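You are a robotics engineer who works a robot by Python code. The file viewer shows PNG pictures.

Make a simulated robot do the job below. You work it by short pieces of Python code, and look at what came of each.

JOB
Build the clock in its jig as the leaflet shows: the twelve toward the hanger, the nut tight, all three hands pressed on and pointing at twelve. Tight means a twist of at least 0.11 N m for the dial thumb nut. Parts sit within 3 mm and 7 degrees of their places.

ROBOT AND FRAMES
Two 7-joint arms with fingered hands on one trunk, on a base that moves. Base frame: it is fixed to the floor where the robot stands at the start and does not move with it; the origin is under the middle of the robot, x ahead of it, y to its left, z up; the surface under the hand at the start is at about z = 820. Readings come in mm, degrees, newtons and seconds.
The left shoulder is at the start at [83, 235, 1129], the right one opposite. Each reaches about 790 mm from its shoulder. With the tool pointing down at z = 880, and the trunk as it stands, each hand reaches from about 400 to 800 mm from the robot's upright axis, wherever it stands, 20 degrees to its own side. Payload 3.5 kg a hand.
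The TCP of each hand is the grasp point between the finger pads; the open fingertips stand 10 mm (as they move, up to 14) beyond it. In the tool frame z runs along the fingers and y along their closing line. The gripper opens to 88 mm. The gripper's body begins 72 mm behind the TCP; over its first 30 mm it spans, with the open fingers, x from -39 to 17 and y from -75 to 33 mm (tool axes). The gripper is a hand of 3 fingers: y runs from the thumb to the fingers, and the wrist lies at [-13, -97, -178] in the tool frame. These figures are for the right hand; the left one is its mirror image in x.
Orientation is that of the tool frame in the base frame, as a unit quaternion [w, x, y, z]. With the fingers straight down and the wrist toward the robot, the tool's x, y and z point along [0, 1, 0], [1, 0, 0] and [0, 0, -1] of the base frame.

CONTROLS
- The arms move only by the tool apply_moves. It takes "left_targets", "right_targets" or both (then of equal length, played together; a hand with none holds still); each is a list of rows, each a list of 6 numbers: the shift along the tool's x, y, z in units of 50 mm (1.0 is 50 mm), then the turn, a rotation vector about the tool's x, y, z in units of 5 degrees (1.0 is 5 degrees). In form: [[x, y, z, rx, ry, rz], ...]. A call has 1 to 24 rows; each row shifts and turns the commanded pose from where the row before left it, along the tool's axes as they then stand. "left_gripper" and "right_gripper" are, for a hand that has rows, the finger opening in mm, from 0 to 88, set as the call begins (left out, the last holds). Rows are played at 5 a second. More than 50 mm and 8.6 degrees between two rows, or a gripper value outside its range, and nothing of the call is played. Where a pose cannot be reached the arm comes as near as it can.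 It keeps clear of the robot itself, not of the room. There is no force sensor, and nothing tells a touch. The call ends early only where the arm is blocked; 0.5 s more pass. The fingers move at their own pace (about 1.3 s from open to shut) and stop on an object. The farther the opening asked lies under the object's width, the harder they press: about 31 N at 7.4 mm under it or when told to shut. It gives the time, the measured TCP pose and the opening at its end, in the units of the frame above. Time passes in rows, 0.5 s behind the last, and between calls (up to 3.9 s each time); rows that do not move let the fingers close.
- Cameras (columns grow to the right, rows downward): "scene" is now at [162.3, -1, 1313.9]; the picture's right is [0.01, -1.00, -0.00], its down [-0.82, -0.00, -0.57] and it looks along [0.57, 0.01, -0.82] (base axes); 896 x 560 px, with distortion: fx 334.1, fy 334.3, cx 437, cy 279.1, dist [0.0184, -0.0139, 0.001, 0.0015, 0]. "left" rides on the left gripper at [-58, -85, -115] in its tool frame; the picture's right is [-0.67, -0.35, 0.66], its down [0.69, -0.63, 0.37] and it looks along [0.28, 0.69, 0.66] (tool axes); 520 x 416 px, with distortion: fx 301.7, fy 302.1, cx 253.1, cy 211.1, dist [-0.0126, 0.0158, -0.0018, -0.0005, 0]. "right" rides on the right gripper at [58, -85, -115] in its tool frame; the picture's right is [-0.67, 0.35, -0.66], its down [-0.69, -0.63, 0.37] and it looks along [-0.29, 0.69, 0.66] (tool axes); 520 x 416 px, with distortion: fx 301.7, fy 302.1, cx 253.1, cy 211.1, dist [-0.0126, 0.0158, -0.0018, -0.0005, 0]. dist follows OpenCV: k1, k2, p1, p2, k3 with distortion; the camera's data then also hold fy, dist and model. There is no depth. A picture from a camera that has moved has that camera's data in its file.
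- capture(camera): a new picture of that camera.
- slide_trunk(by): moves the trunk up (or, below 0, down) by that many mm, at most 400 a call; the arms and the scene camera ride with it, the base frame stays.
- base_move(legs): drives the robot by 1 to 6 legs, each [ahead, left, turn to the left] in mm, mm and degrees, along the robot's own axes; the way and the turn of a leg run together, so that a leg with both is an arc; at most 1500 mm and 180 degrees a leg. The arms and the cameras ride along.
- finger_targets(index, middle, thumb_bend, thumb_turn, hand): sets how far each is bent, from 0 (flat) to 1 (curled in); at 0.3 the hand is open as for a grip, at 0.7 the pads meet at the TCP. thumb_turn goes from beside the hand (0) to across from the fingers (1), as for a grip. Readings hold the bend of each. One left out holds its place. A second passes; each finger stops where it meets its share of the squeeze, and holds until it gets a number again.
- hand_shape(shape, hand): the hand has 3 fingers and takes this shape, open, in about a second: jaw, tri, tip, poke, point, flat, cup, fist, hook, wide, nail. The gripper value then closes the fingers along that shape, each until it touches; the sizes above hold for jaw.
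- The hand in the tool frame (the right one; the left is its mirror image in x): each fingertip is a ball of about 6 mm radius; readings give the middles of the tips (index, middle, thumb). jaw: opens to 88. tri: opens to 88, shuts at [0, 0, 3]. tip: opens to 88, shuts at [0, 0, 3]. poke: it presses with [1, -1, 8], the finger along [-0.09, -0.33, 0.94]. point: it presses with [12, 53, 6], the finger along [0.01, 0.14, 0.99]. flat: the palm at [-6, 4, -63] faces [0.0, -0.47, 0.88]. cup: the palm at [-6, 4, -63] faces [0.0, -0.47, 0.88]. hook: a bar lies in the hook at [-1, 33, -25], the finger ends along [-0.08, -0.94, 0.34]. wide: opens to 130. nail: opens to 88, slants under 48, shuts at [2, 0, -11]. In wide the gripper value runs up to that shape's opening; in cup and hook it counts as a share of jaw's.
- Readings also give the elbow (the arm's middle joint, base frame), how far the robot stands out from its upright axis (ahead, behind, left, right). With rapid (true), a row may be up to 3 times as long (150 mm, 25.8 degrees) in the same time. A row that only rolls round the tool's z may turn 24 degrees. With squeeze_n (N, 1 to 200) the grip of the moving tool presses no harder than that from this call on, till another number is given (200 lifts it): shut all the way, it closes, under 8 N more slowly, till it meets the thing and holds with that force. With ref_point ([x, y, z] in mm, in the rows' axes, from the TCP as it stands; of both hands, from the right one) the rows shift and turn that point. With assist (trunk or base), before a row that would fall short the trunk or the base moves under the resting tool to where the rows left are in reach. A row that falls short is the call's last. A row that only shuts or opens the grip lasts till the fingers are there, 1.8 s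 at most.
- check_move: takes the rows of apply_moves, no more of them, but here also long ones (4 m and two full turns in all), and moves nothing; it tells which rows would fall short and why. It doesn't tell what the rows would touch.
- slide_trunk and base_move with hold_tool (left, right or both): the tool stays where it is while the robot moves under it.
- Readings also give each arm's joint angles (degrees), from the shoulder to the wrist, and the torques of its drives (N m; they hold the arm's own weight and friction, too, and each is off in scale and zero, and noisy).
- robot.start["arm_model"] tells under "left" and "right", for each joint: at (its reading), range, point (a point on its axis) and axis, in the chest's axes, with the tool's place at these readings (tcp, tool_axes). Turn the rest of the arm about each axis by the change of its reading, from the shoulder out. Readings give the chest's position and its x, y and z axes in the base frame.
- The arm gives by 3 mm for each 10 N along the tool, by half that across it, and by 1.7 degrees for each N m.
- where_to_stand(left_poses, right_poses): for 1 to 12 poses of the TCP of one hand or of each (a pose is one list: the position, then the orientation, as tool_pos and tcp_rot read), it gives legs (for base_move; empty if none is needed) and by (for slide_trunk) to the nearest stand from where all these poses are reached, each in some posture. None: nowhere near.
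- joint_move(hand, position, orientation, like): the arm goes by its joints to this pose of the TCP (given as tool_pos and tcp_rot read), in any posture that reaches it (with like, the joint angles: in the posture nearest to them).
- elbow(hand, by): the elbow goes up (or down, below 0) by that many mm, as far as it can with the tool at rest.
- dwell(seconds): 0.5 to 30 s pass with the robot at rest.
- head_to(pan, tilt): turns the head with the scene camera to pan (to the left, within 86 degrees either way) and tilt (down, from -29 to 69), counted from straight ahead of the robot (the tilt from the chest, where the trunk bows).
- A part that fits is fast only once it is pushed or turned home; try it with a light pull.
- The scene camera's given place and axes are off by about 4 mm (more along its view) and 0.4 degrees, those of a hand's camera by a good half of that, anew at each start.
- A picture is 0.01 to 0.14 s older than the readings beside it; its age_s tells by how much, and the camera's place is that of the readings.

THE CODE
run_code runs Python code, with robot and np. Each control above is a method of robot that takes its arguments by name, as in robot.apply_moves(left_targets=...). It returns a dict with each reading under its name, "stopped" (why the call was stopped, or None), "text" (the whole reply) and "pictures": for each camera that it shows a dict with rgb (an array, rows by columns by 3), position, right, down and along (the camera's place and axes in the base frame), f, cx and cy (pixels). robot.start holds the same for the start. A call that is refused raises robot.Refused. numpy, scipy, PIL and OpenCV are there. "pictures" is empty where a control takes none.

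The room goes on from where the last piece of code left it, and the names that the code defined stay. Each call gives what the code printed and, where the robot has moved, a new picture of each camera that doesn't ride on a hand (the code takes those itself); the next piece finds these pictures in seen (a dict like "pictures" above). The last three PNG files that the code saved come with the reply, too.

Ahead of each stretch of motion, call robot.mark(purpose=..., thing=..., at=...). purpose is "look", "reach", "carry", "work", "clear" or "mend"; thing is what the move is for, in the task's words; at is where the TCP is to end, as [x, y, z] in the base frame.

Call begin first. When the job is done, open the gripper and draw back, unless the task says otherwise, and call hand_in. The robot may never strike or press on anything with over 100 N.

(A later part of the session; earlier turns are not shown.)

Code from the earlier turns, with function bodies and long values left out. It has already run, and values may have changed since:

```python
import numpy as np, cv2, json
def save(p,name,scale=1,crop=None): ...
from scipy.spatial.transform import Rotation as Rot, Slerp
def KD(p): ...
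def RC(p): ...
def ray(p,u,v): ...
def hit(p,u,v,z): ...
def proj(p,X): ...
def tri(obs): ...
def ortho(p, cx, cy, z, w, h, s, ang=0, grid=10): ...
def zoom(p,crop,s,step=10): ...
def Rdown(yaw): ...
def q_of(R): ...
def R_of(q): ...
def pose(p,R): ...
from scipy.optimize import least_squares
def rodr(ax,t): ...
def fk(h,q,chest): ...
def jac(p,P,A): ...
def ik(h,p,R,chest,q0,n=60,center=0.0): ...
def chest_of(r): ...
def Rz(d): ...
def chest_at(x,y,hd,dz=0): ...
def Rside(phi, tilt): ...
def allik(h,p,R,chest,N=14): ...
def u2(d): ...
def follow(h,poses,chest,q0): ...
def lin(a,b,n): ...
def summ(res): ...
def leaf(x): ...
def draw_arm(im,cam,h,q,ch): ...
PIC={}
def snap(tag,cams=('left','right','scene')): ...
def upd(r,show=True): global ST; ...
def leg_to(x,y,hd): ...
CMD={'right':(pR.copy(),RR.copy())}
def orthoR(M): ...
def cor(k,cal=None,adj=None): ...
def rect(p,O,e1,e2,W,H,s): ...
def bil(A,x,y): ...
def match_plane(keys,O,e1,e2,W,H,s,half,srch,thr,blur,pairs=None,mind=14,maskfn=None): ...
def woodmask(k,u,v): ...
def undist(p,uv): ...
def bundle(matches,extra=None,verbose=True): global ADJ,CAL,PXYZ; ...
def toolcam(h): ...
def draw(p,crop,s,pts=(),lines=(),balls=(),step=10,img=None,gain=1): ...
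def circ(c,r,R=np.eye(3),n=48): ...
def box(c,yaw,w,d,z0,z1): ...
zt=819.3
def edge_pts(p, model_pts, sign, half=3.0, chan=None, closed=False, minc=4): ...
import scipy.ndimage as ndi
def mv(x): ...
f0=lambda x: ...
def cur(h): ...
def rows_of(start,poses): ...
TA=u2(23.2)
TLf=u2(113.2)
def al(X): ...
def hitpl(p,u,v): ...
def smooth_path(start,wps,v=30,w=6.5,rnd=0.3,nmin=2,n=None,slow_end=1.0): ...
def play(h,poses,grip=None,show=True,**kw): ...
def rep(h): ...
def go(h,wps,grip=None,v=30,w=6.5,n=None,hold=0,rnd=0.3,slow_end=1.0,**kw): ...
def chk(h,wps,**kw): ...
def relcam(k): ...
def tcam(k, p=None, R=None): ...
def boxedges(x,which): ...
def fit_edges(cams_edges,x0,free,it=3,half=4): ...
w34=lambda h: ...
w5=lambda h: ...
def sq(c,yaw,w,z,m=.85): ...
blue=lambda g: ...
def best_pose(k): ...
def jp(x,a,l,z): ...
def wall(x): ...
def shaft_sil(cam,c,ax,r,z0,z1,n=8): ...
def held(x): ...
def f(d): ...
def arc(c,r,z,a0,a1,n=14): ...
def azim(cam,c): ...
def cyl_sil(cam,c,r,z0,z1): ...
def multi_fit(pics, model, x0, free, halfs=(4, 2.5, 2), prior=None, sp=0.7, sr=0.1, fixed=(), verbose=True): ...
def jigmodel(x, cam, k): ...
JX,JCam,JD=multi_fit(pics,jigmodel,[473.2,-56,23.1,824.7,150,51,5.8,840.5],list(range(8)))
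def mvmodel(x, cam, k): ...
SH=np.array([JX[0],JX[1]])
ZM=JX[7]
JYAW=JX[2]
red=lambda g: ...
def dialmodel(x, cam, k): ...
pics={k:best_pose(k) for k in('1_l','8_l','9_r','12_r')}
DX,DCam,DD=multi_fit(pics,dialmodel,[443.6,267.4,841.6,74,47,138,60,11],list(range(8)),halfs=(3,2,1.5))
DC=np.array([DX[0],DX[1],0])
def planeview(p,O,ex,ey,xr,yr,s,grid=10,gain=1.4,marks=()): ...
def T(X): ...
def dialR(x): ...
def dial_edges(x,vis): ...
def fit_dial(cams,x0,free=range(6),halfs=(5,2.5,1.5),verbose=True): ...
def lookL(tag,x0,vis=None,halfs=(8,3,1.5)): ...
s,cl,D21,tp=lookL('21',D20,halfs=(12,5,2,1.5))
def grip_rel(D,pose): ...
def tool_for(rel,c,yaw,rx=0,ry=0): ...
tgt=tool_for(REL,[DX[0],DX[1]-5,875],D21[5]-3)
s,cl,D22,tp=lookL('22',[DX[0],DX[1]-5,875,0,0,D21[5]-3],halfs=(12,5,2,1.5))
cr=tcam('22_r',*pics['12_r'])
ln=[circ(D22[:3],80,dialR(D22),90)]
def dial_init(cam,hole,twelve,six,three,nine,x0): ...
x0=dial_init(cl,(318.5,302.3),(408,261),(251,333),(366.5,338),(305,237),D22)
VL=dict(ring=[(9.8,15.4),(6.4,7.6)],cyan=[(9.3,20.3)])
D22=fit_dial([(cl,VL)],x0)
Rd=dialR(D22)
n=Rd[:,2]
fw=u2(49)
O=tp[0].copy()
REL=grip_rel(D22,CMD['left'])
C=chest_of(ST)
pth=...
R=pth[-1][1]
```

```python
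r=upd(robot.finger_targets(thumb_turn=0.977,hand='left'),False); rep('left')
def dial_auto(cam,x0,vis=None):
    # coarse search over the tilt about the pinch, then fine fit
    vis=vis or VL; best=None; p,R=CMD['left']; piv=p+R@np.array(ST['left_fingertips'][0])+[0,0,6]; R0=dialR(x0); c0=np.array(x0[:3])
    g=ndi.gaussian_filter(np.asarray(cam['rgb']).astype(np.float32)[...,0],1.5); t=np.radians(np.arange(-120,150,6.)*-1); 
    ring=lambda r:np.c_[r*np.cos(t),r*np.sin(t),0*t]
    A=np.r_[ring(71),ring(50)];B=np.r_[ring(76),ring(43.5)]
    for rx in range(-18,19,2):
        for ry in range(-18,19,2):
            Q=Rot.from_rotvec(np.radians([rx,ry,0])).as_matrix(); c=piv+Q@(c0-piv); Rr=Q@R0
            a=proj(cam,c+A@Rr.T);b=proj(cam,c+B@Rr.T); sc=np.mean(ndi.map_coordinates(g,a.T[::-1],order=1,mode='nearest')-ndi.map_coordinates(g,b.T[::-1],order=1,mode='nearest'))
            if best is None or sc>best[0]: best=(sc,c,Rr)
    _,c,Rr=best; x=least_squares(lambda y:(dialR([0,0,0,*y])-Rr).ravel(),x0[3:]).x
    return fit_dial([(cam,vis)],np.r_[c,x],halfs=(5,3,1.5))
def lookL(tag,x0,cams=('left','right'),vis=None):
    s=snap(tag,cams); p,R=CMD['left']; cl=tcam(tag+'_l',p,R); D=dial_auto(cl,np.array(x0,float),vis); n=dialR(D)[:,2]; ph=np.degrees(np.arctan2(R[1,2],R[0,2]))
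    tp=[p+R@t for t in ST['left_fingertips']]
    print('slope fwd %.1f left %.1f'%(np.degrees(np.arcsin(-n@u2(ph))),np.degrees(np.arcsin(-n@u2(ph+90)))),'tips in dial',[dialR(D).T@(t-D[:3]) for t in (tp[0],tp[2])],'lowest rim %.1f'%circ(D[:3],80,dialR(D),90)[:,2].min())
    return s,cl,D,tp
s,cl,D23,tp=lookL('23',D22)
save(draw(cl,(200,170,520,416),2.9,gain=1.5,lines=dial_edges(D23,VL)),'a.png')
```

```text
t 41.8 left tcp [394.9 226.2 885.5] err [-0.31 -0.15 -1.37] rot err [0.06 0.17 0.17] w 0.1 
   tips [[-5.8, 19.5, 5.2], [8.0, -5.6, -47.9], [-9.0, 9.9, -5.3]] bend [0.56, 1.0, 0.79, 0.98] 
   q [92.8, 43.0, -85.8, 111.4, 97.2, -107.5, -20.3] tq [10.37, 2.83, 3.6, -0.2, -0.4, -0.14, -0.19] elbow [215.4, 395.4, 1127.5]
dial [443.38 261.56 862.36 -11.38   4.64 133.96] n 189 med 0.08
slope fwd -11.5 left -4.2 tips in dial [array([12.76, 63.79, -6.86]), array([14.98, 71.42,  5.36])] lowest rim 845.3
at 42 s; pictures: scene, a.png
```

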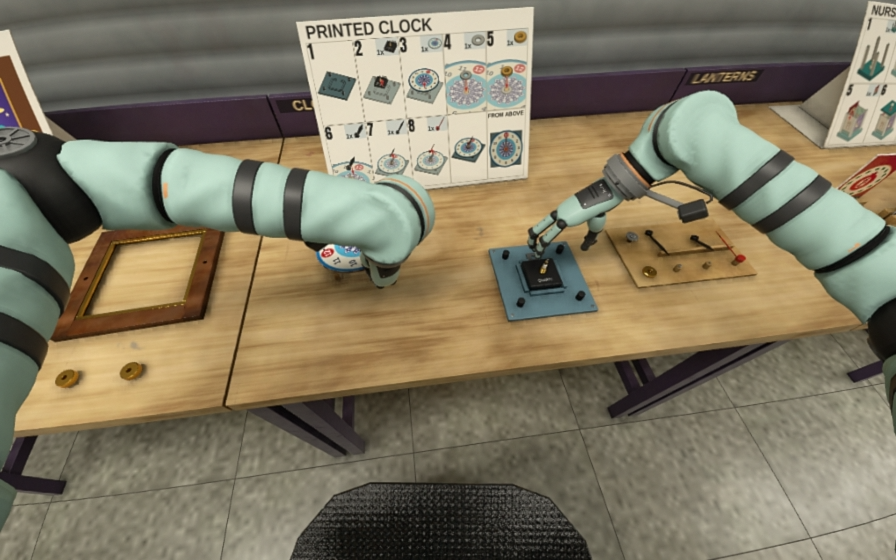

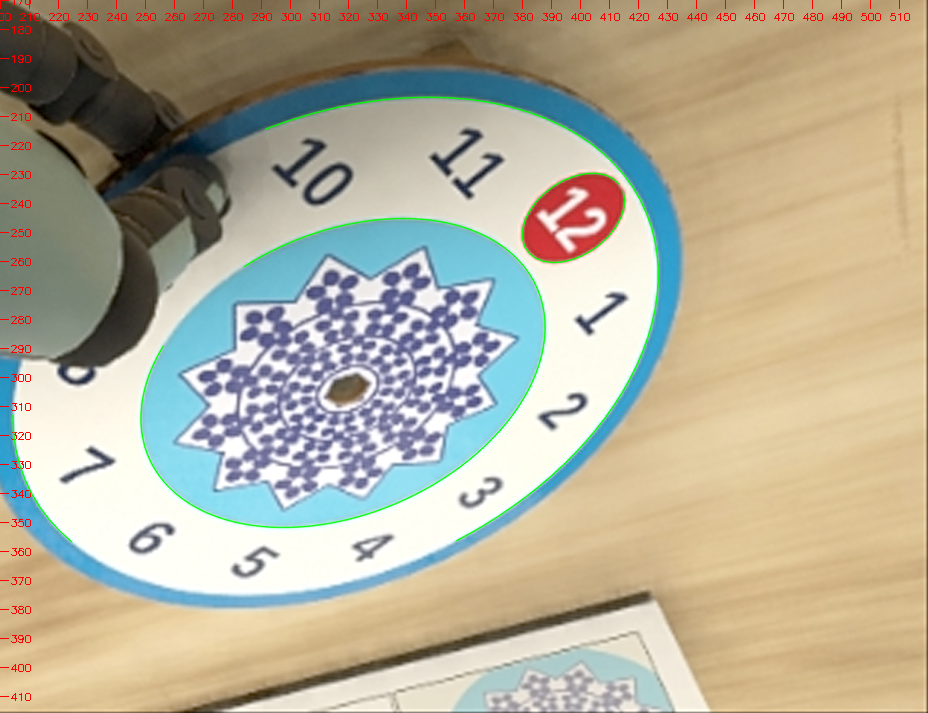

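```python
save(np.hstack([zoom(PIC['2_r'],(60,335,170,416),6),zoom(PIC['4_s'],(715,345,896,480),3.6)]),'a.png')
save(ortho(cor('0_r'),570,-290,835,290,190,3.8,23.2),'b.png')
for nm,ob in dict(washer=[('0_s',550.3,231.3),('0_r',71,139.3),('2_r',103.7,379.7),('4_s',748.7,372.3)],nut=[('0_s',572.8,262.5),('0_r',49,181.3),('4_s',758.5,428.5)],minhub=[('0_s',564.5,223.5),('0_r',101.3,150.2),('2_r',130.5,397.5)],hrhub=[('0_s',605,220),('0_r',143.5,182.6)],sec=[('0_s',647.3,232.3),('0_r',160.3,221.5)]).items():
    print(nm,tri([(cor(k),u,v) for k,u,v in ob]))
```

```text
washer (array([ 602.66, -207.84,  837.67]), [0.79, 0.63, 0.65, 0.44])
nut (array([ 532.98, -236.62,  831.78]), [0.69, 0.74, 0.52])
minhub (array([ 630.37, -242.29,  829.89]), [0.57, 0.58, 0.67])
hrhub (array([ 637.56, -321.53,  832.23]), [0.26, 0.26])
sec (array([ 596.13, -383.36,  842.49]), [0.33, 0.33])
at 42 s; pictures: a.png, b.png
```

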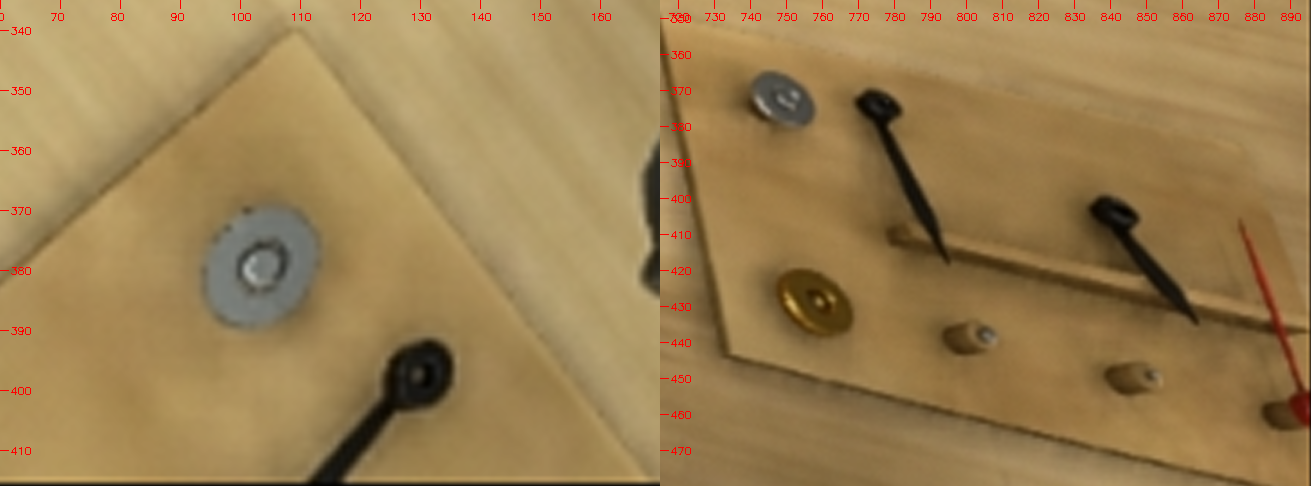

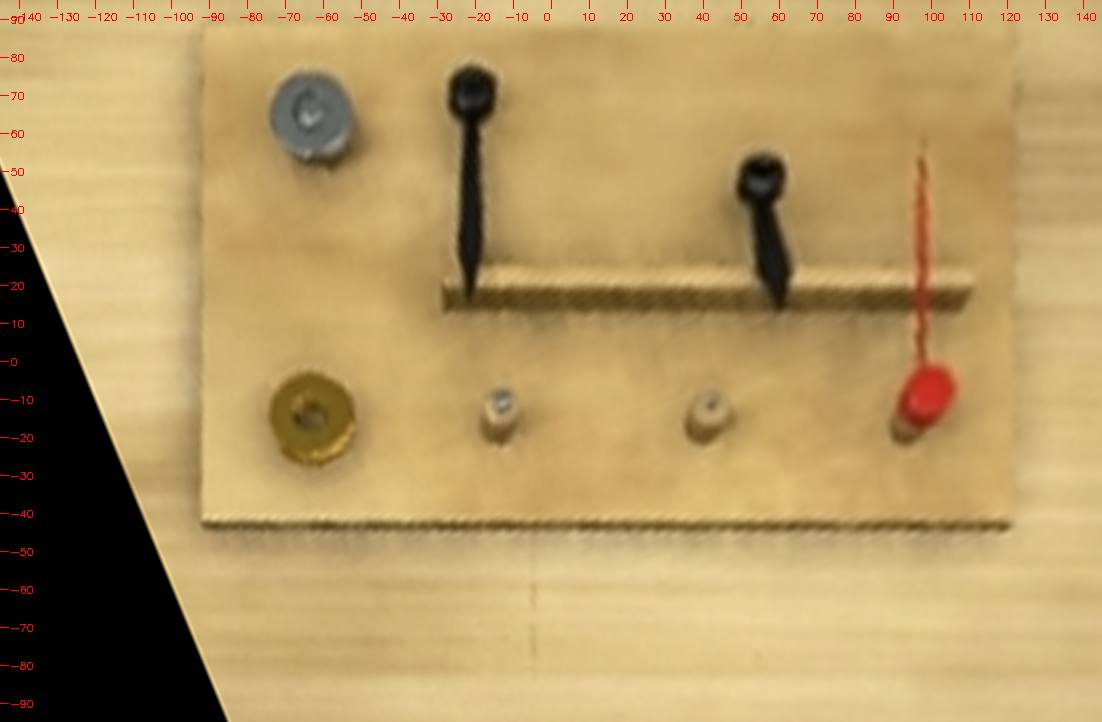

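```python
def tilt_of(sf,sl,phi):
    n=-np.sin(np.radians(sf))*u2(phi)-np.sin(np.radians(sl))*u2(phi+90); return np.degrees(-n[1]),np.degrees(n[0])
def play2(pl,pr,gl=None,gr=None,show=True,**kw):
    n=max(len(pl),len(pr)); pl=list(pl)+[pl[-1]]*(n-len(pl)); pr=list(pr)+[pr[-1]]*(n-len(pr))
    for i in range(0,n,24):
        a=dict(left_targets=rows_of(CMD['left'],pl[i:i+24]),right_targets=rows_of(CMD['right'],pr[i:i+24]))
        if i==0 and gl is not None: a['left_gripper']=gl
        if i==0 and gr is not None: a['right_gripper']=gr
        r=robot.apply_moves(**a,**kw); upd(r,False); CMD['left']=pl[i:i+24][-1]; CMD['right']=pr[i:i+24][-1]
        if r['stopped']: print('STOPPED',r['text']); break
    if show: rep('left'); rep('right')
    return r
REL=grip_rel(D23,CMD['left']); y0=D23[5]
def dpose(c,yaw,sf=-3,sl=-1): return tool_for(REL,c,yaw,*tilt_of(sf,sl,yaw-85))
wl=[dpose([448,235,888],y0-10,-5,-2)]+[dpose([448+(SH[0]-448)*t,235+(SH[1]-235)*t,888+5*t],y0-10+(JYAW-y0+10)*t) for t in (.25,.5,.75,1)]
pl=smooth_path(CMD['left'],wl,v=30,w=6,n=24)
WS=np.array([602.7,-207.8,837.7]); Rw=Rdown(112)
pr=smooth_path(CMD['right'],[(np.array([545,-150,905.]),Rw),(WS+[-3,3,45],Rw)],v=30,n=9)
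rw=np.array(rows_of(CMD['left'],pl)); print(np.linalg.norm(rw[:,:3],axis=1).max()*50,np.linalg.norm(rw[:,3:],axis=1).max()*5)
print(robot.check_move(left_targets=rows_of(CMD['left'],pl),right_targets=rows_of(CMD['right'],pr+[pr[-1]]*15))['text'])
print([round(float(circ(p+R@REL[0],80,R@REL[1])[:,2].min()-4)) for p,R in pl])
```

```text
13.372233240653724 5.076063794689221
every row is in reach
left fingertips at the last pose, as now bent (base frame): [[460.0, 9.0, 890.0], [428.0, 39.0, 931.0], [459.0, 17.0, 902.0]]
right fingertips at the last pose, as now bent (base frame): [[580.0, -172.0, 879.0], [593.0, -167.0, 880.0], [613.0, -242.0, 880.0]]
[846, 860, 873, 877, 878, 879, 880, 881, 881, 881, 882, 882, 882, 882, 883, 883, 883, 883, 884, 884, 884, 884, 885, 885]
at 42 s; pictures: scene
```

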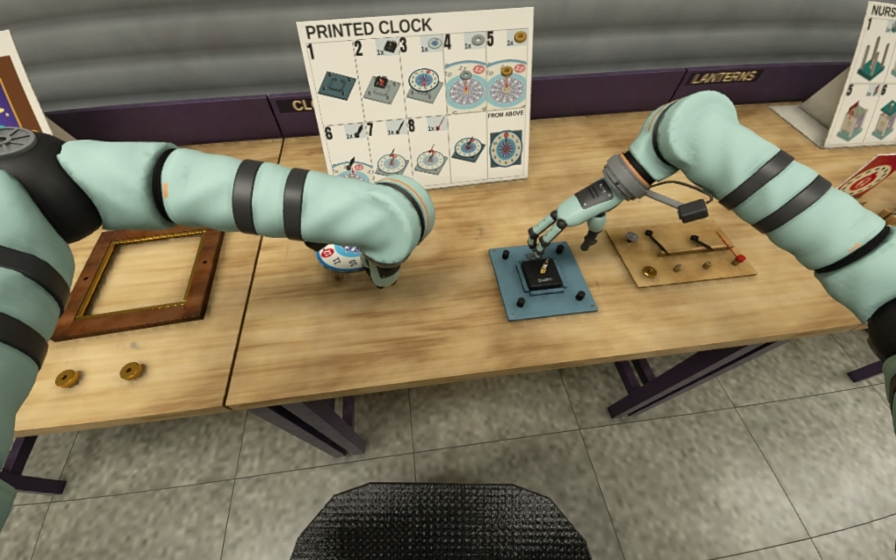

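```python
wl=[dpose([448,235,890],y0-10,-5,-2)]+[dpose([448+(SH[0]-448)*t,235+(SH[1]-235)*t,z],y0-10+(JYAW-y0+10)*t) for t,z in ((.25,902),(.5,908),(.75,908),(1,903))]
pl=smooth_path(CMD['left'],wl,v=30,w=6,n=24)
robot.mark(purpose='carry',thing='dial',at=[float(a) for a in pl[-1][0]])
play2(pl,pr,gr=40)
s,cl,D24,tp=lookL('24',[SH[0],SH[1],903,*tilt_of(-3,-1,JYAW-85),JYAW],('left','right','scene'))
save(draw(cl,(0,0,520,416),2,lines=dial_edges(D24,VL),step=0),'l.png'); save(s['right'],'r.png',2)
```

```text
t 47.5 left tcp [455.9   3.6 918.4] err [ 0.55 -0.9  -0.76] rot err [-0.05  0.25  0.02] w 0.1 
   tips [[-5.1, 18.2, 6.0], [8.0, -5.6, -47.9], [-11.2, 10.7, -7.0]] bend [0.58, 1.0, 0.79, 0.96] 
   q [86.7, 34.5, -73.1, 97.4, 96.3, -62.9, -159.1] tq [10.97, 2.71, 4.0, 0.69, -0.2, 0.56, -0.15] elbow [226.4, 363.3, 1088.6]
t 47.5 right tcp [ 599.  -204.6  882.3] err [-0.7  0.2 -0.4] rot err [0.   0.   0.01] w 40.0 
   tips [[5.1, 26.3, 4.1], [-9.2, 26.5, 3.9], [-0.2, -27.1, 3.6]] bend [0.52, 0.52, 0.52, 1.0] 
   q [69.0, 54.0, -39.8, 44.5, 145.4, -118.2, -54.7] tq [14.14, 8.48, 4.09, 1.72, 0.28, 0.22, 0.05] elbow [359.2, -340.4, 1061.4]
dial [474.36 -57.15 909.39  -6.75  15.79  24.98] n 90 med 0.41
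slope fwd -1.5 left -17.1 tips in dial [array([16.3 , 64.43, -5.37]), array([18.14, 74.67,  7.04])] lowest rim 885.8
at 47 s; pictures: scene, l.png, r.png
```

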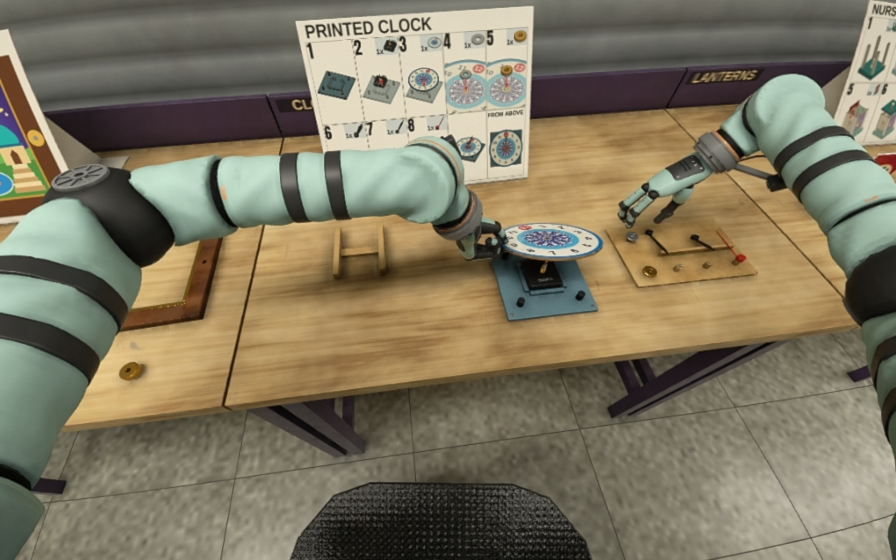

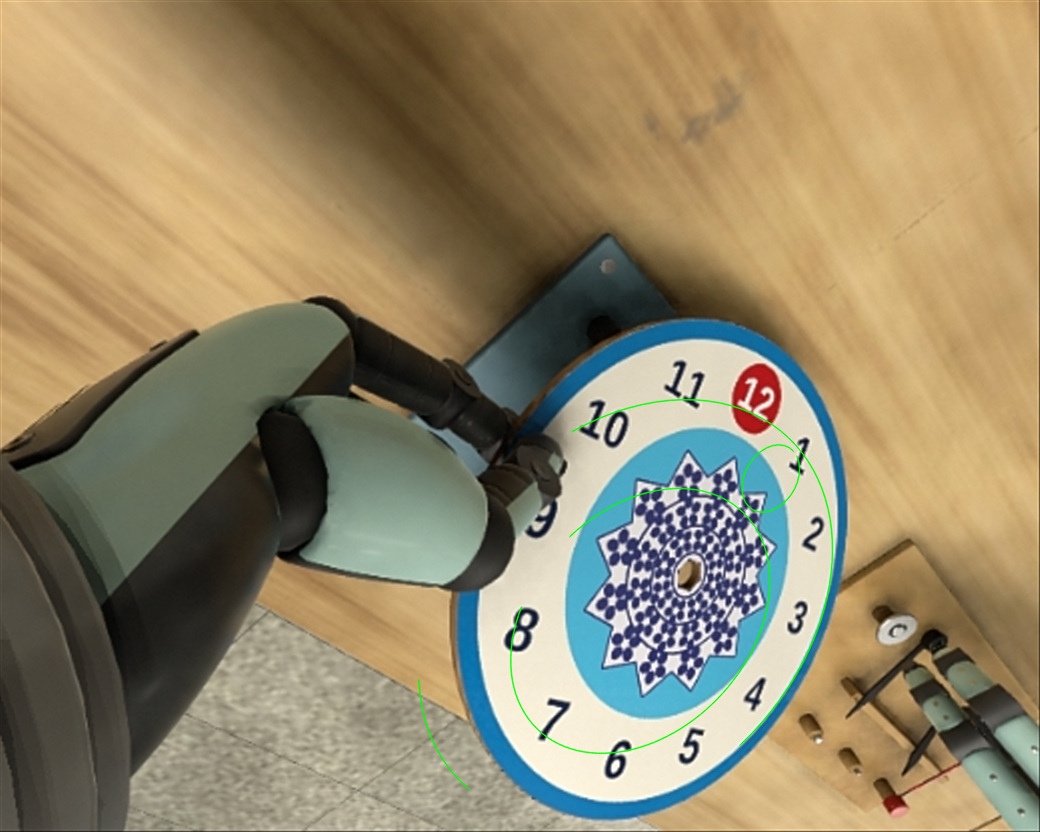

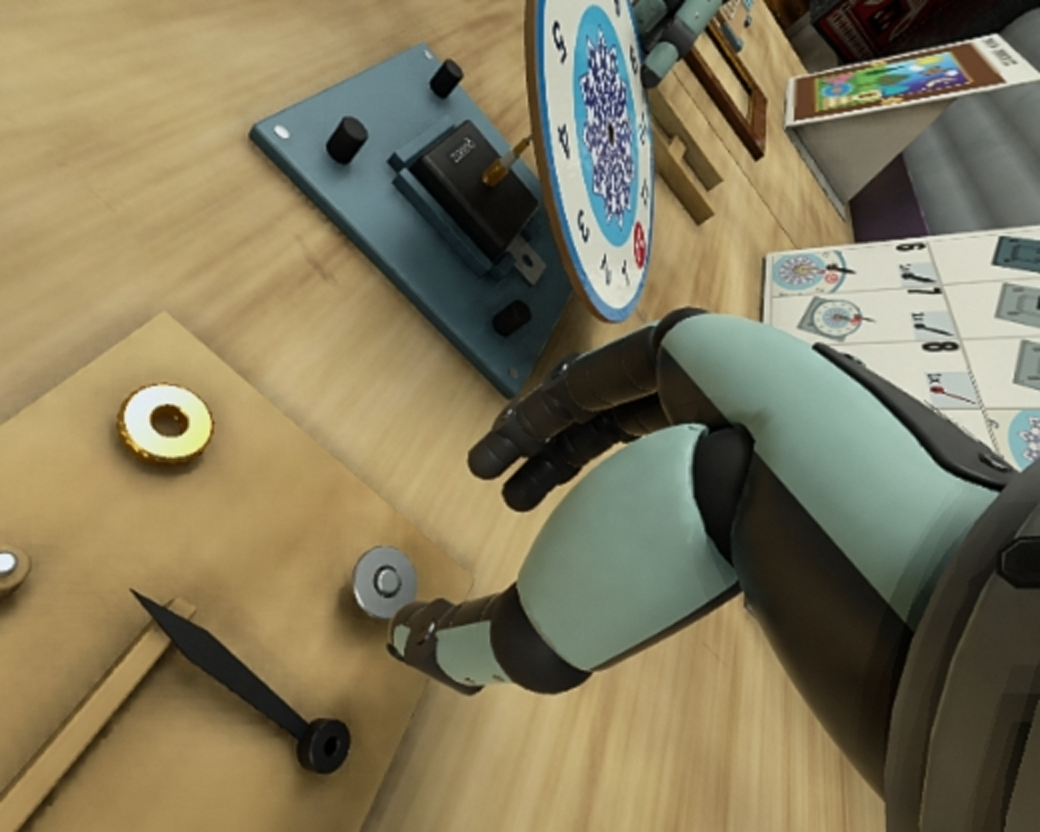

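```python
x0=dial_init(cl,(344.5,286.7),(378,199),(308.5,380),(399,309),(303,211),D24); print(x0)
VL=dict(ring=[(9.9,20.6)],cyan=[(0,12)])
D24=fit_dial([(cl,VL)],x0)
def drep(D):
    p,R=CMD['left']; n=dialR(D)[:,2]; ph=np.degrees(np.arctan2(R[1,2],R[0,2])); tp=[p+R@t for t in ST['left_fingertips']]
    print('slope fwd %.1f left %.1f'%(np.degrees(np.arcsin(-n@u2(ph))),np.degrees(np.arcsin(-n@u2(ph+90)))),'tips in dial',[dialR(D).T@(t-D[:3]) for t in (tp[0],tp[2])],'lowest rim %.1f'%circ(D[:3],80,dialR(D),90)[:,2].min())
drep(D24); cr=tcam('24_r',*CMD['right'])
save(np.hstack([draw(cl,(200,150,440,416),3,lines=dial_edges(D24,VL),gain=1.4),draw(cr,(220,0,360,177),4.5,lines=dial_edges(D24,VL),pts=[[*SH,ZM+z] for z in(0,35)],gain=1.4)[:798] if False else cv2.resize(draw(cr,(220,0,360,177),4.5,lines=dial_edges(D24,VL),pts=[[*SH,ZM+z] for z in(0,35)],gain=1.4),(630,798))]),'a.png')
save(draw(cl,(215,180,315,280),9,gain=2.2),'b.png')
```

```text
[491.67 -46.88 903.87 -11.2   26.77  37.59]
dial [491.82 -48.04 903.12 -10.55  26.4   38.1 ] n 232 med 0.1
slope fwd -3.1 left -28.2 tips in dial [array([11.46, 62.51, -7.04]), array([13.28, 72.83,  5.31])] lowest rim 865.0
at 47 s; pictures: a.png, b.png
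```

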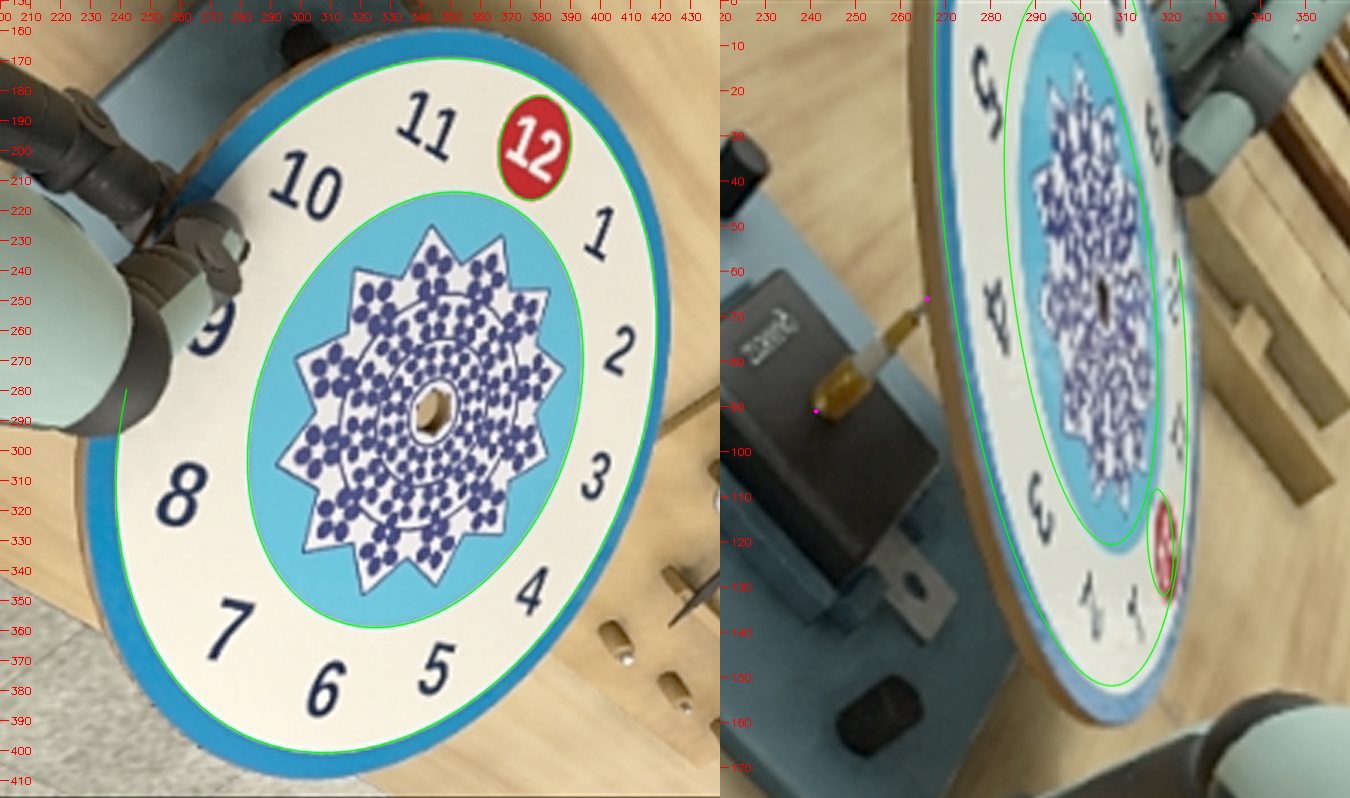

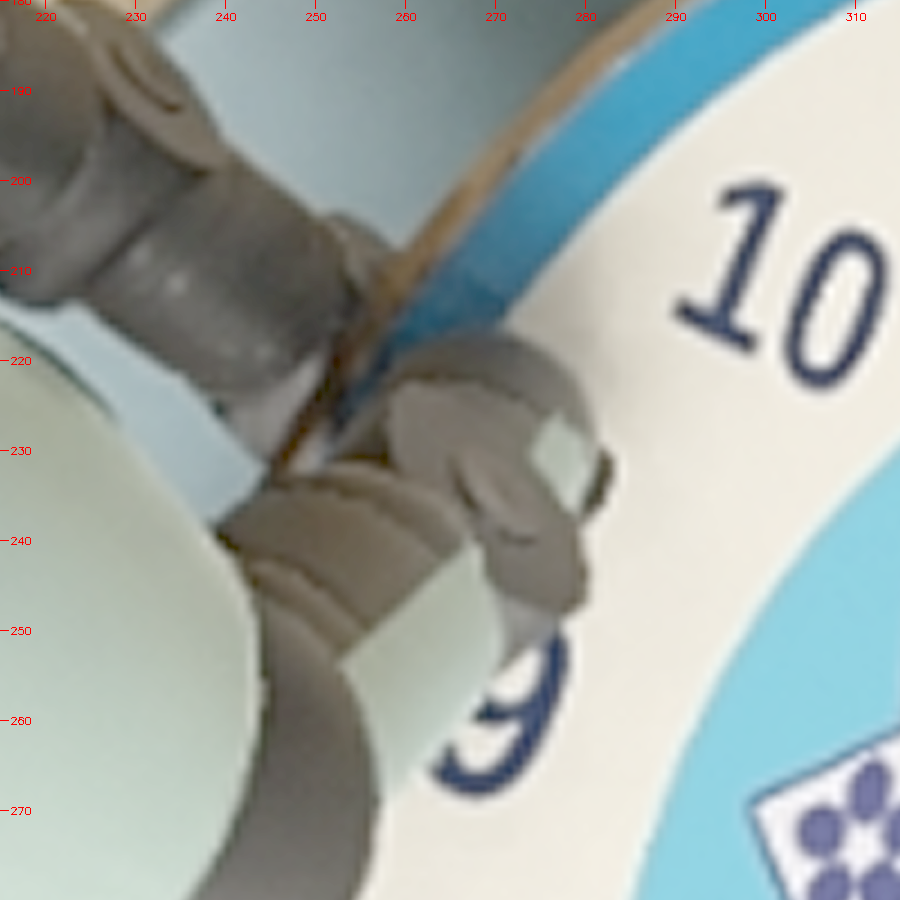

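```python
robot.mark(purpose='mend',thing='dial',at=[float(a) for a in CMD['left'][0]])
r=upd(robot.finger_targets(thumb_turn=0.983,hand='left'),False); rep('left')
def dial_auto(cam,x0,vis=None):
    vis=vis or VL; p,R=CMD['left']; piv=p+R@np.array(ST['left_fingertips'][0])+[0,0,6]; R0=dialR(x0); c0=np.array(x0[:3])
    im=np.asarray(cam['rgb']).astype(np.float32); g=ndi.gaussian_filter(im[...,0],1.5); rd=ndi.gaussian_filter(im[...,0]-im[...,1],2); t=np.radians(np.arange(-240,55,8.))
    ring=lambda r:np.c_[r*np.cos(t),r*np.sin(t),0*t]
    A=np.r_[ring(71),ring(50)];B=np.r_[ring(76),ring(43.5)]; Cc=circ([60.5,0,0],9,n=10); P=np.r_[A,B,Cc]; nA=len(A); best=None
    def score(v):
        Q=Rot.from_rotvec(np.radians([v[0],v[1],0])).as_matrix()@R0@Rz(v[2])@R0.T; c=piv+Q@(c0-piv); Rr=Q@R0
        X=(c+P@Rr.T-cam['position'])@RC(cam); u=X[:,0]/X[:,2]*cam['f']+cam['cx']; w=X[:,1]/X[:,2]*cam['fy']+cam['cy']
        a=ndi.map_coordinates(g,[w[:2*nA],u[:2*nA]],order=1,mode='nearest'); b=ndi.map_coordinates(rd,[w[2*nA:],u[2*nA:]],order=1,mode='nearest')
        return np.mean(a[:nA]-a[nA:])+.4*np.mean(b),c,Rr
    cand=sorted(((score(v)[0],v) for v in [(a,b,c) for a in range(-45,46,3) for b in range(-45,46,3) for c in range(-18,19,3)]),reverse=True)[:3]
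    for _,v in cand:
        _,c,Rr=score(v); x=least_squares(lambda y:(dialR([0,0,0,*y])-Rr).ravel(),x0[3:]).x
        D=fit_dial([(cam,vis)],np.r_[c,x],halfs=(6,4,2,1.5),verbose=False); n=sum(len(edge_pts(cam,E,0,1.2,chan=lambda g:g[...,0]*.6+g[...,1]*.4,minc=8)) for E in dial_edges(D,vis))
        if best is None or n>best[0]: best=(n,D)
    return fit_dial([(cam,vis)],best[1],halfs=(1.5,))
s,cl,D25,tp=lookL('25',D24)
save(draw(cl,(180,120,520,416),2.9,gain=1.3,lines=dial_edges(D25,VL)),'a.png')
```

```text
t 48.3 left tcp [455.8   3.7 918.4] err [ 0.45 -0.8  -0.76] rot err [-0.05  0.25  0.02] w 0.1 
   tips [[-5.4, 19.6, 5.2], [9.4, -6.3, -49.7], [-0.1, 12.5, -6.9]] bend [0.57, 1.0, 0.78, 1.0] 
   q [86.7, 34.5, -73.1, 97.4, 96.3, -62.9, -159.1] tq [10.94, 2.59, 3.96, 0.45, -0.22, 0.55, -0.21] elbow [226.4, 363.3, 1088.6]
dial [484.61 -57.06 896.46  12.91 -21.97  30.64] n 156 med 0.5
slope fwd -0.9 left 25.5 tips in dial [array([11.83, 69.14, -2.72]), array([11.89, 78.46,  9.03])] lowest rim 862.0
at 48 s; pictures: scene, a.png
```

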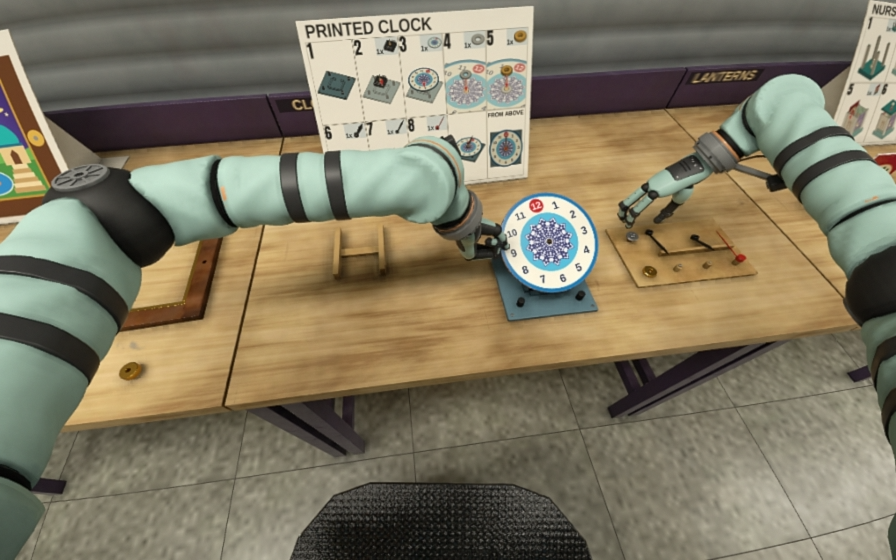

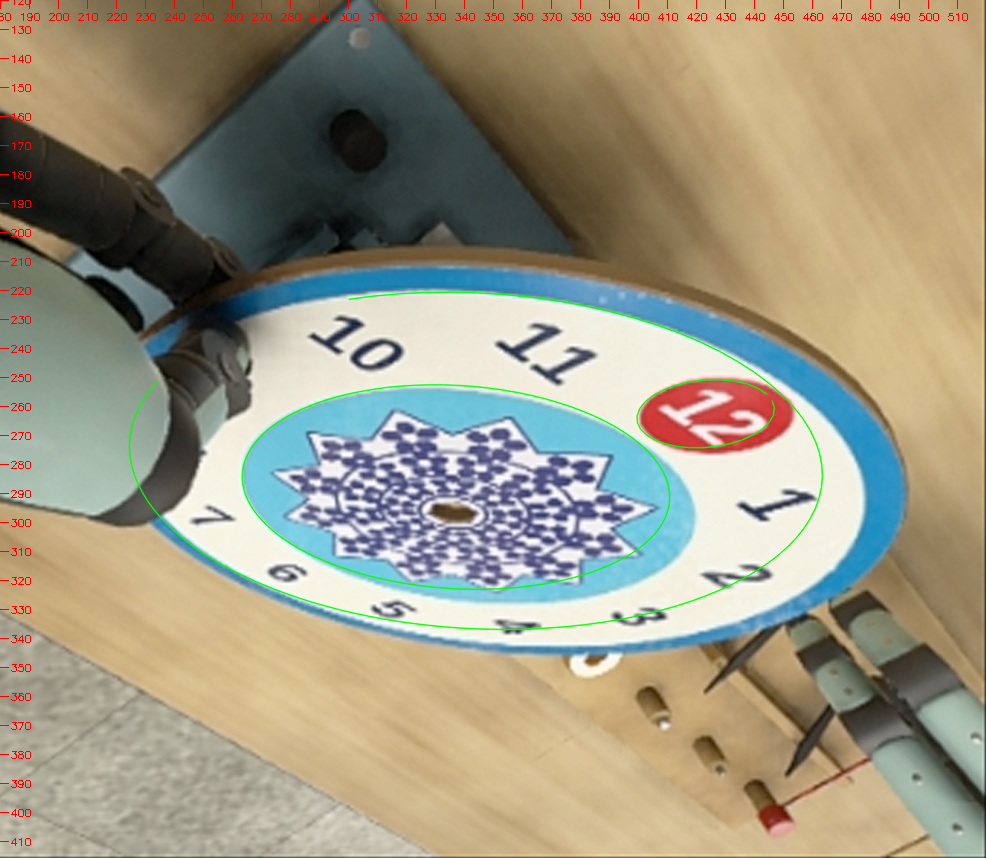

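```python
x0=dial_init(cl,(336,296.5),(427,263),(278.5,317.5),(400,332.5),(302,238),D25)
VL=dict(ring=[(9.9,19)],cyan=[(0,12)])
D25=fit_dial([(cl,VL)],x0); drep(D25)
s=snap('25b'); cl=tcam('25b_l',*CMD['left']); D25b=fit_dial([(cl,VL)],D25); drep(D25b)
print(robot.check_move(left_targets=[[0]*6])['text'])
cr=tcam('25b_r',*CMD['right']); save(draw(cr,(200,0,400,200),4.5,lines=dial_edges(D25b,VL),pts=[[*SH,ZM+z] for z in(0,35)],gain=1.4),'a.png')
REL=grip_rel(D25b,CMD['left'])
for sl in (0,8,15):
  for yw in (JYAW,D25b[5]):
    pth=[tool_for(REL,[SH[0],SH[1],z],yw,*tilt_of(0,sl,-62)) for z in(895,870,846)]
    res=follow('left',pth,chest_of(ST),ST['left_joint angles']); print(sl,round(yw),summ(res),res[-1][0].round(),pth[-1][1][:,2],pth[-1][1][:,0])
```

```text
dial [484.71 -51.17 905.11  12.52 -25.12  36.2 ] n 219 med 0.1
slope fwd 0.8 left 28.1 tips in dial [array([11.65, 63.54, -7.33]), array([13.16, 72.36,  4.7 ])] lowest rim 867.5
dial [484.72 -51.19 905.09  12.52 -25.12  36.19] n 219 med 0.1
slope fwd 0.8 left 28.1 tips in dial [array([11.65, 63.56, -7.31]), array([13.15, 72.38,  4.72])] lowest rim 867.5
every row is in reach
left fingertips at the last pose, as now bent (base frame): [[460.0, 9.0, 900.0], [427.0, 40.0, 941.0], [452.0, 15.0, 910.0]]
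0 23 (e8 m1 s0.33 z957) [  65.    0.  -18.   56.  109. -126. -171.] [ 0.1  -0.95 -0.3 ] [-0.86 -0.23  0.46]
0 36 (e0 m9 s0.43 z932) [  59.    9.  -30.   75.  107. -108. -163.] [ 0.31 -0.9  -0.3 ] [-0.78 -0.42  0.46]
8 23 (e10 m1 s0.40 z948) [  63.    4.  -24.   65.  105. -121. -171.] [ 0.14 -0.93 -0.35] [-0.9  -0.26  0.34]
8 36 (e0 m8 s0.45 z935) [  59.   13.  -36.   81.  101. -101. -164.] [ 0.34 -0.88 -0.32] [-0.83 -0.45  0.33]
15 23 (e12 m1 s0.44 z946) [  62.    7.  -30.   72.  101. -115. -171.] [ 0.18 -0.91 -0.39] [-0.93 -0.28  0.22]
15 36 (e0 m7 s0.46 z946) [  61.   17.  -44.   86.   96.  -93. -164.] [ 0.38 -0.86 -0.33] [-0.86 -0.46  0.22]
at 48 s; pictures: scene, a.png
```

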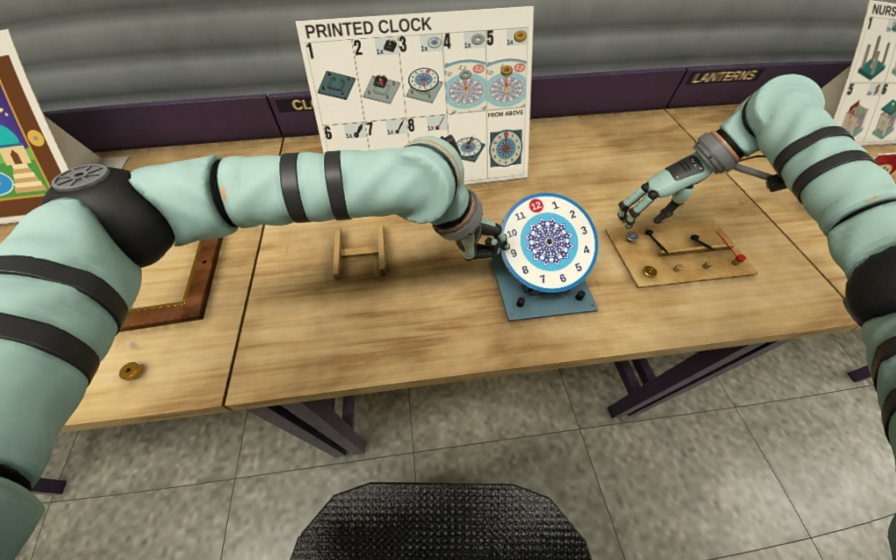

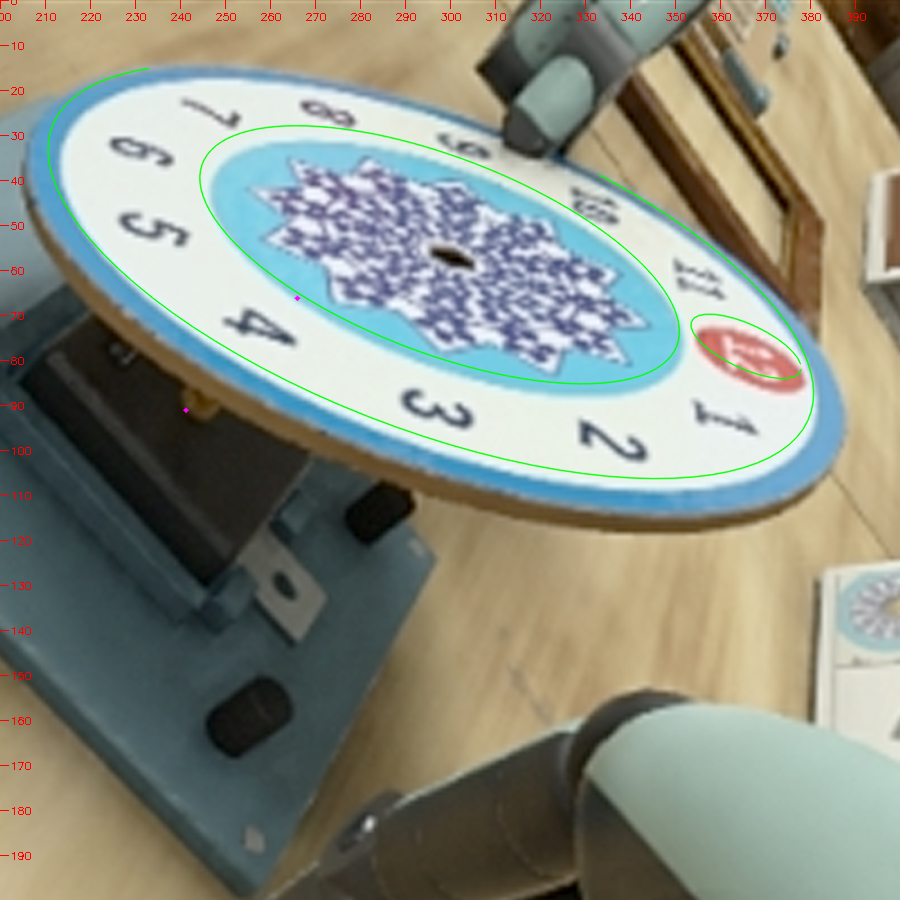

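```python
robot.mark(purpose='carry',thing='dial',at=[455,5,859])
tg=tool_for(REL,[SH[0],SH[1],893],35.0)
print(robot.check_move(left_targets=rows_of(CMD['left'],smooth_path(CMD['left'],[tg],w=3.5)))['text'])
go('left',[tg],w=3.5)
def lookD(tag,x0,vis=None,halfs=(8,4,2,1.5)):
    s=snap(tag); cl=tcam(tag+'_l',*CMD['left']); D=fit_dial([(cl,vis or VL)],x0,halfs=halfs); drep(D); return s,cl,D
s,cl,D26=lookD('26',[SH[0],SH[1],893,0,0,35]); cr=tcam('26_r',*CMD['right'])
save(np.hstack([draw(cl,(200,180,520,416),3,gain=1.3,lines=dial_edges(D26,VL)),draw(cr,(200,0,377,177),4,lines=dial_edges(D26,VL),pts=[[*SH,ZM+z] for z in(0,35)],gain=1.4)]),'a.png')
```

```text
every row is in reach
left fingertips at the last pose, as now bent (base frame): [[448.0, 4.0, 886.0], [434.0, 44.0, 930.0], [444.0, 12.0, 898.0]]
t 51.5 left tcp [451.7   5.4 906.6] err [0.13 1.42 0.5 ] rot err [0.   0.07 0.17] w 0.1 
   tips [[-5.4, 19.6, 5.2], [8.9, -5.0, -48.3], [-0.1, 12.5, -6.9]] bend [0.57, 1.0, 0.78, 1.0] 
   q [77.6, 27.2, -59.4, 79.0, 127.1, -81.5, -168.8] tq [11.54, 2.73, 3.83, 1.86, 0.38, 0.56, -0.24] elbow [227.0, 343.6, 1034.6]
dial [474.13 -42.65 897.66   1.58  -4.84  37.57] n 140 med 0.34
slope fwd -0.0 left 5.1 tips in dial [array([  5.48,  53.66, -10.88]), array([ 8.39, 62.04,  1.2 ])] lowest rim 890.6
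at 52 s; pictures: scene, a.png
```

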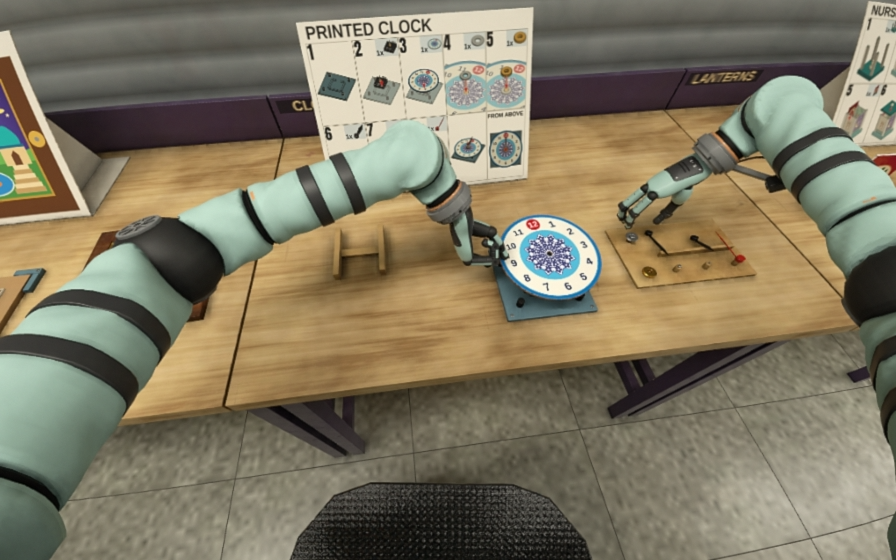

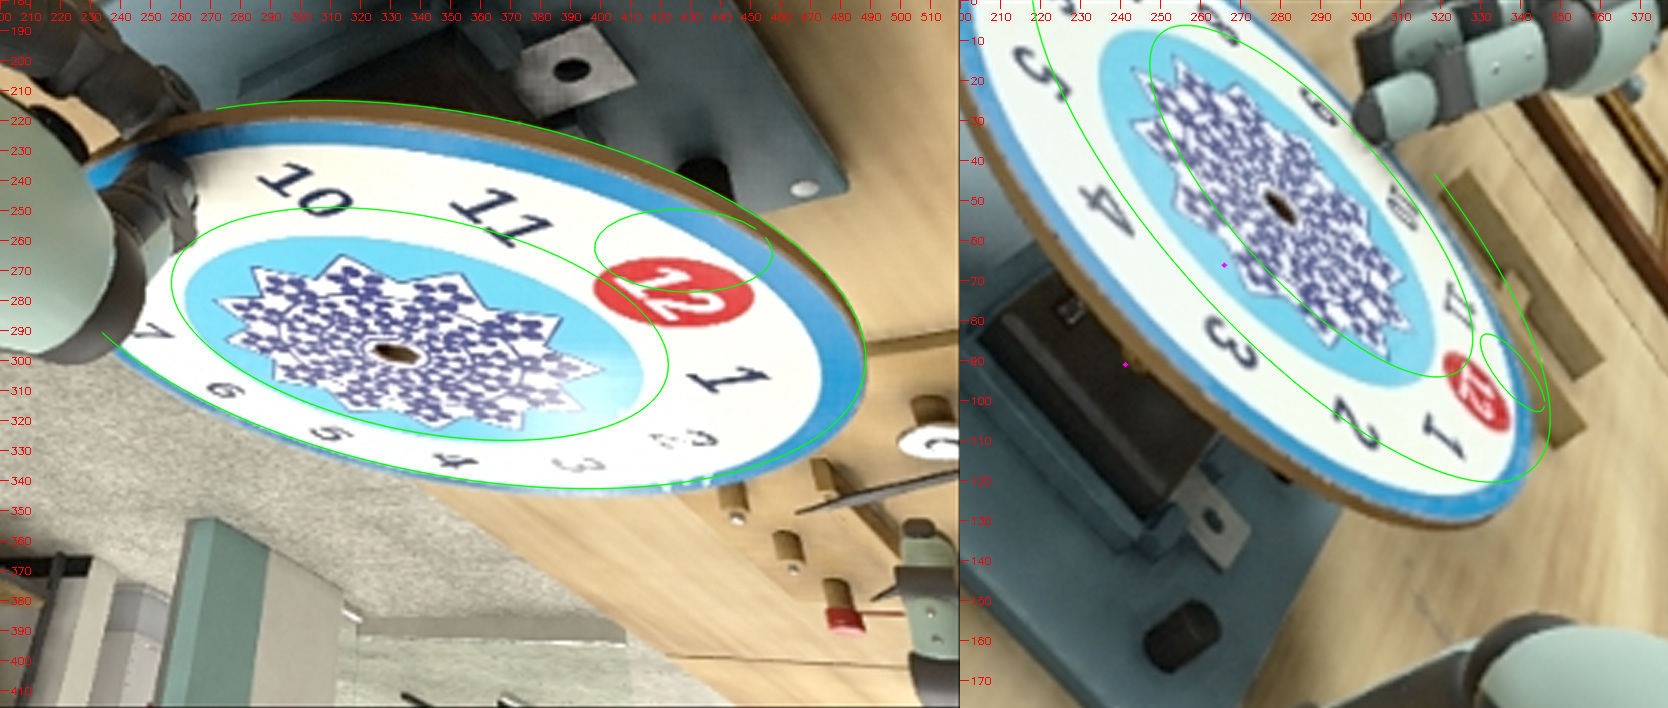

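```python
def vis_mask(cam,P,D,pad=3):
    # points not hidden behind the dial
    n=dialR(D)[:,2]; o=cam['position']; d=P-o; out=np.ones(len(P),bool)
    for off in (0,-4):
        t=((D[:3]+n*off-o)@n)/(d@n); X=o+d*t[:,None]; out&=~((np.linalg.norm(X-D[:3]-n*off,axis=1)<80+pad)&(t<1))
    return out
lum=lambda g:g[...,0]*.6+g[...,1]*.4
def jig_edges(cam):
    E=[(e,blue,0) for e in sq(JX[:2],JX[2],JX[4],JX[3],.95)]; o=[]
    # a side that faces the camera shows its lower edge against the table
    for j,(e,ch,sg) in enumerate(E):
        nrm=u2(JX[2]+[0,-90,180,90][j]); 
        if (cam['position']-e[15])@nrm>0: e=e.copy(); e[:,2]=zt
        o.append((e,ch,sg))
    for a,l in[(-1,1),(-1,-1),(1,-1),(1,1)]: o+=[(e,None,0) for e in cyl_sil(cam,jp(JX,a*JX[5],l*JX[5],0),JX[6],JX[3],JX[7])]
    return o
HANDMASK={'l':np.array([(0,215),(95,160),(160,143),(235,170),(272,215),(275,275),(250,300),(215,310),(135,295),(70,416),(0,416)]),'r':np.array([(520,235),(410,165),(345,148),(280,170),(228,215),(230,260),(250,290),(185,315),(190,350),(290,352),(375,305),(440,416),(520,416)])}
def joint_dial(tag,D0,visl,visr,halfs=(4,2.5,1.5),scene=False):
    pics={tag+'_l':best_pose(tag+'_l'),tag+'_r':best_pose(tag+'_r')}; sel={}
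    def model(x,cam,k):
        M=[(e,lum,0) for e in dial_edges(x,visl if k[-1]=='l' else visr)]; J=jig_edges(cam)
        if k not in sel:
            sel[k]=[]
            for e,ch,sg in J:
                uv=proj(cam,e); m=vis_mask(cam,e,np.array(D0))&(uv[:,0]>4)&(uv[:,1]>4)&(uv[:,0]<515)&(uv[:,1]<411)&np.array([cv2.pointPolygonTest(HANDMASK[k[-1]].astype(np.int32),(float(a),float(b)),False)<0 for a,b in uv])
                idx=np.where(m)[0]; runs=[r_ for r_ in np.split(idx,np.where(np.diff(idx)>1)[0]+1) if len(r_)>=3]; sel[k].append(runs)
        return M+[(e[r_],ch,sg) for (e,ch,sg),runs in zip(J,sel[k]) for r_ in runs]
    x,cams,dd=multi_fit(pics,model,D0,list(range(6)),halfs=halfs,sp=1.2,sr=.12)
    print('hole - shaft',x[:2]-SH,'z',x[2],'tilt',x[3:5],'yaw err',x[5]-JYAW)
    return x,cams,model
x0=dial_init(cl,(332,297.7),(424.5,277),(275,310),(393,334.5),(302,243),D26); D26=fit_dial([(cl,VL)],x0); drep(D26)
VR=dict(ring=[(9.6,17)],cyan=[(0,12)])
D26j,cams,model=joint_dial('26',D26,VL,VR)
save(np.hstack([draw(cams['26_l'],(200,150,520,386),3,gain=1.3,lines=[m[0] for m in model(D26j,cams['26_l'],'26_l')]),draw(cams['26_r'],(110,0,346,236),3,lines=[m[0] for m in model(D26j,cams['26_r'],'26_r')],gain=1.4)]),'a.png')
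```

```text
dial [470.72 -56.71 892.95   2.22  -5.    32.87] n 217 med 0.1
slope fwd -0.6 left 5.4 tips in dial [array([11.84, 63.73, -7.47]), array([14.15, 72.42,  4.53])] lowest rim 885.3
x [472.92 -53.49 891.81   2.25  -4.76  32.89] 
sd [0.1  0.12 0.1  0.08 0.08 0.12]
   26_l [ 0.82  2.34 -1.27  0.09  0.02  0.07] 317 rms px 0.22
   26_r [ 1.66 -1.45  0.8  -0.12 -0.01 -0.09] 341 rms px 0.23
hole - shaft [-0.72  1.72] z 891.8061034800592 tilt [ 2.25 -4.76] yaw err 9.634161750535448
at 52 s; pictures: a.png
```

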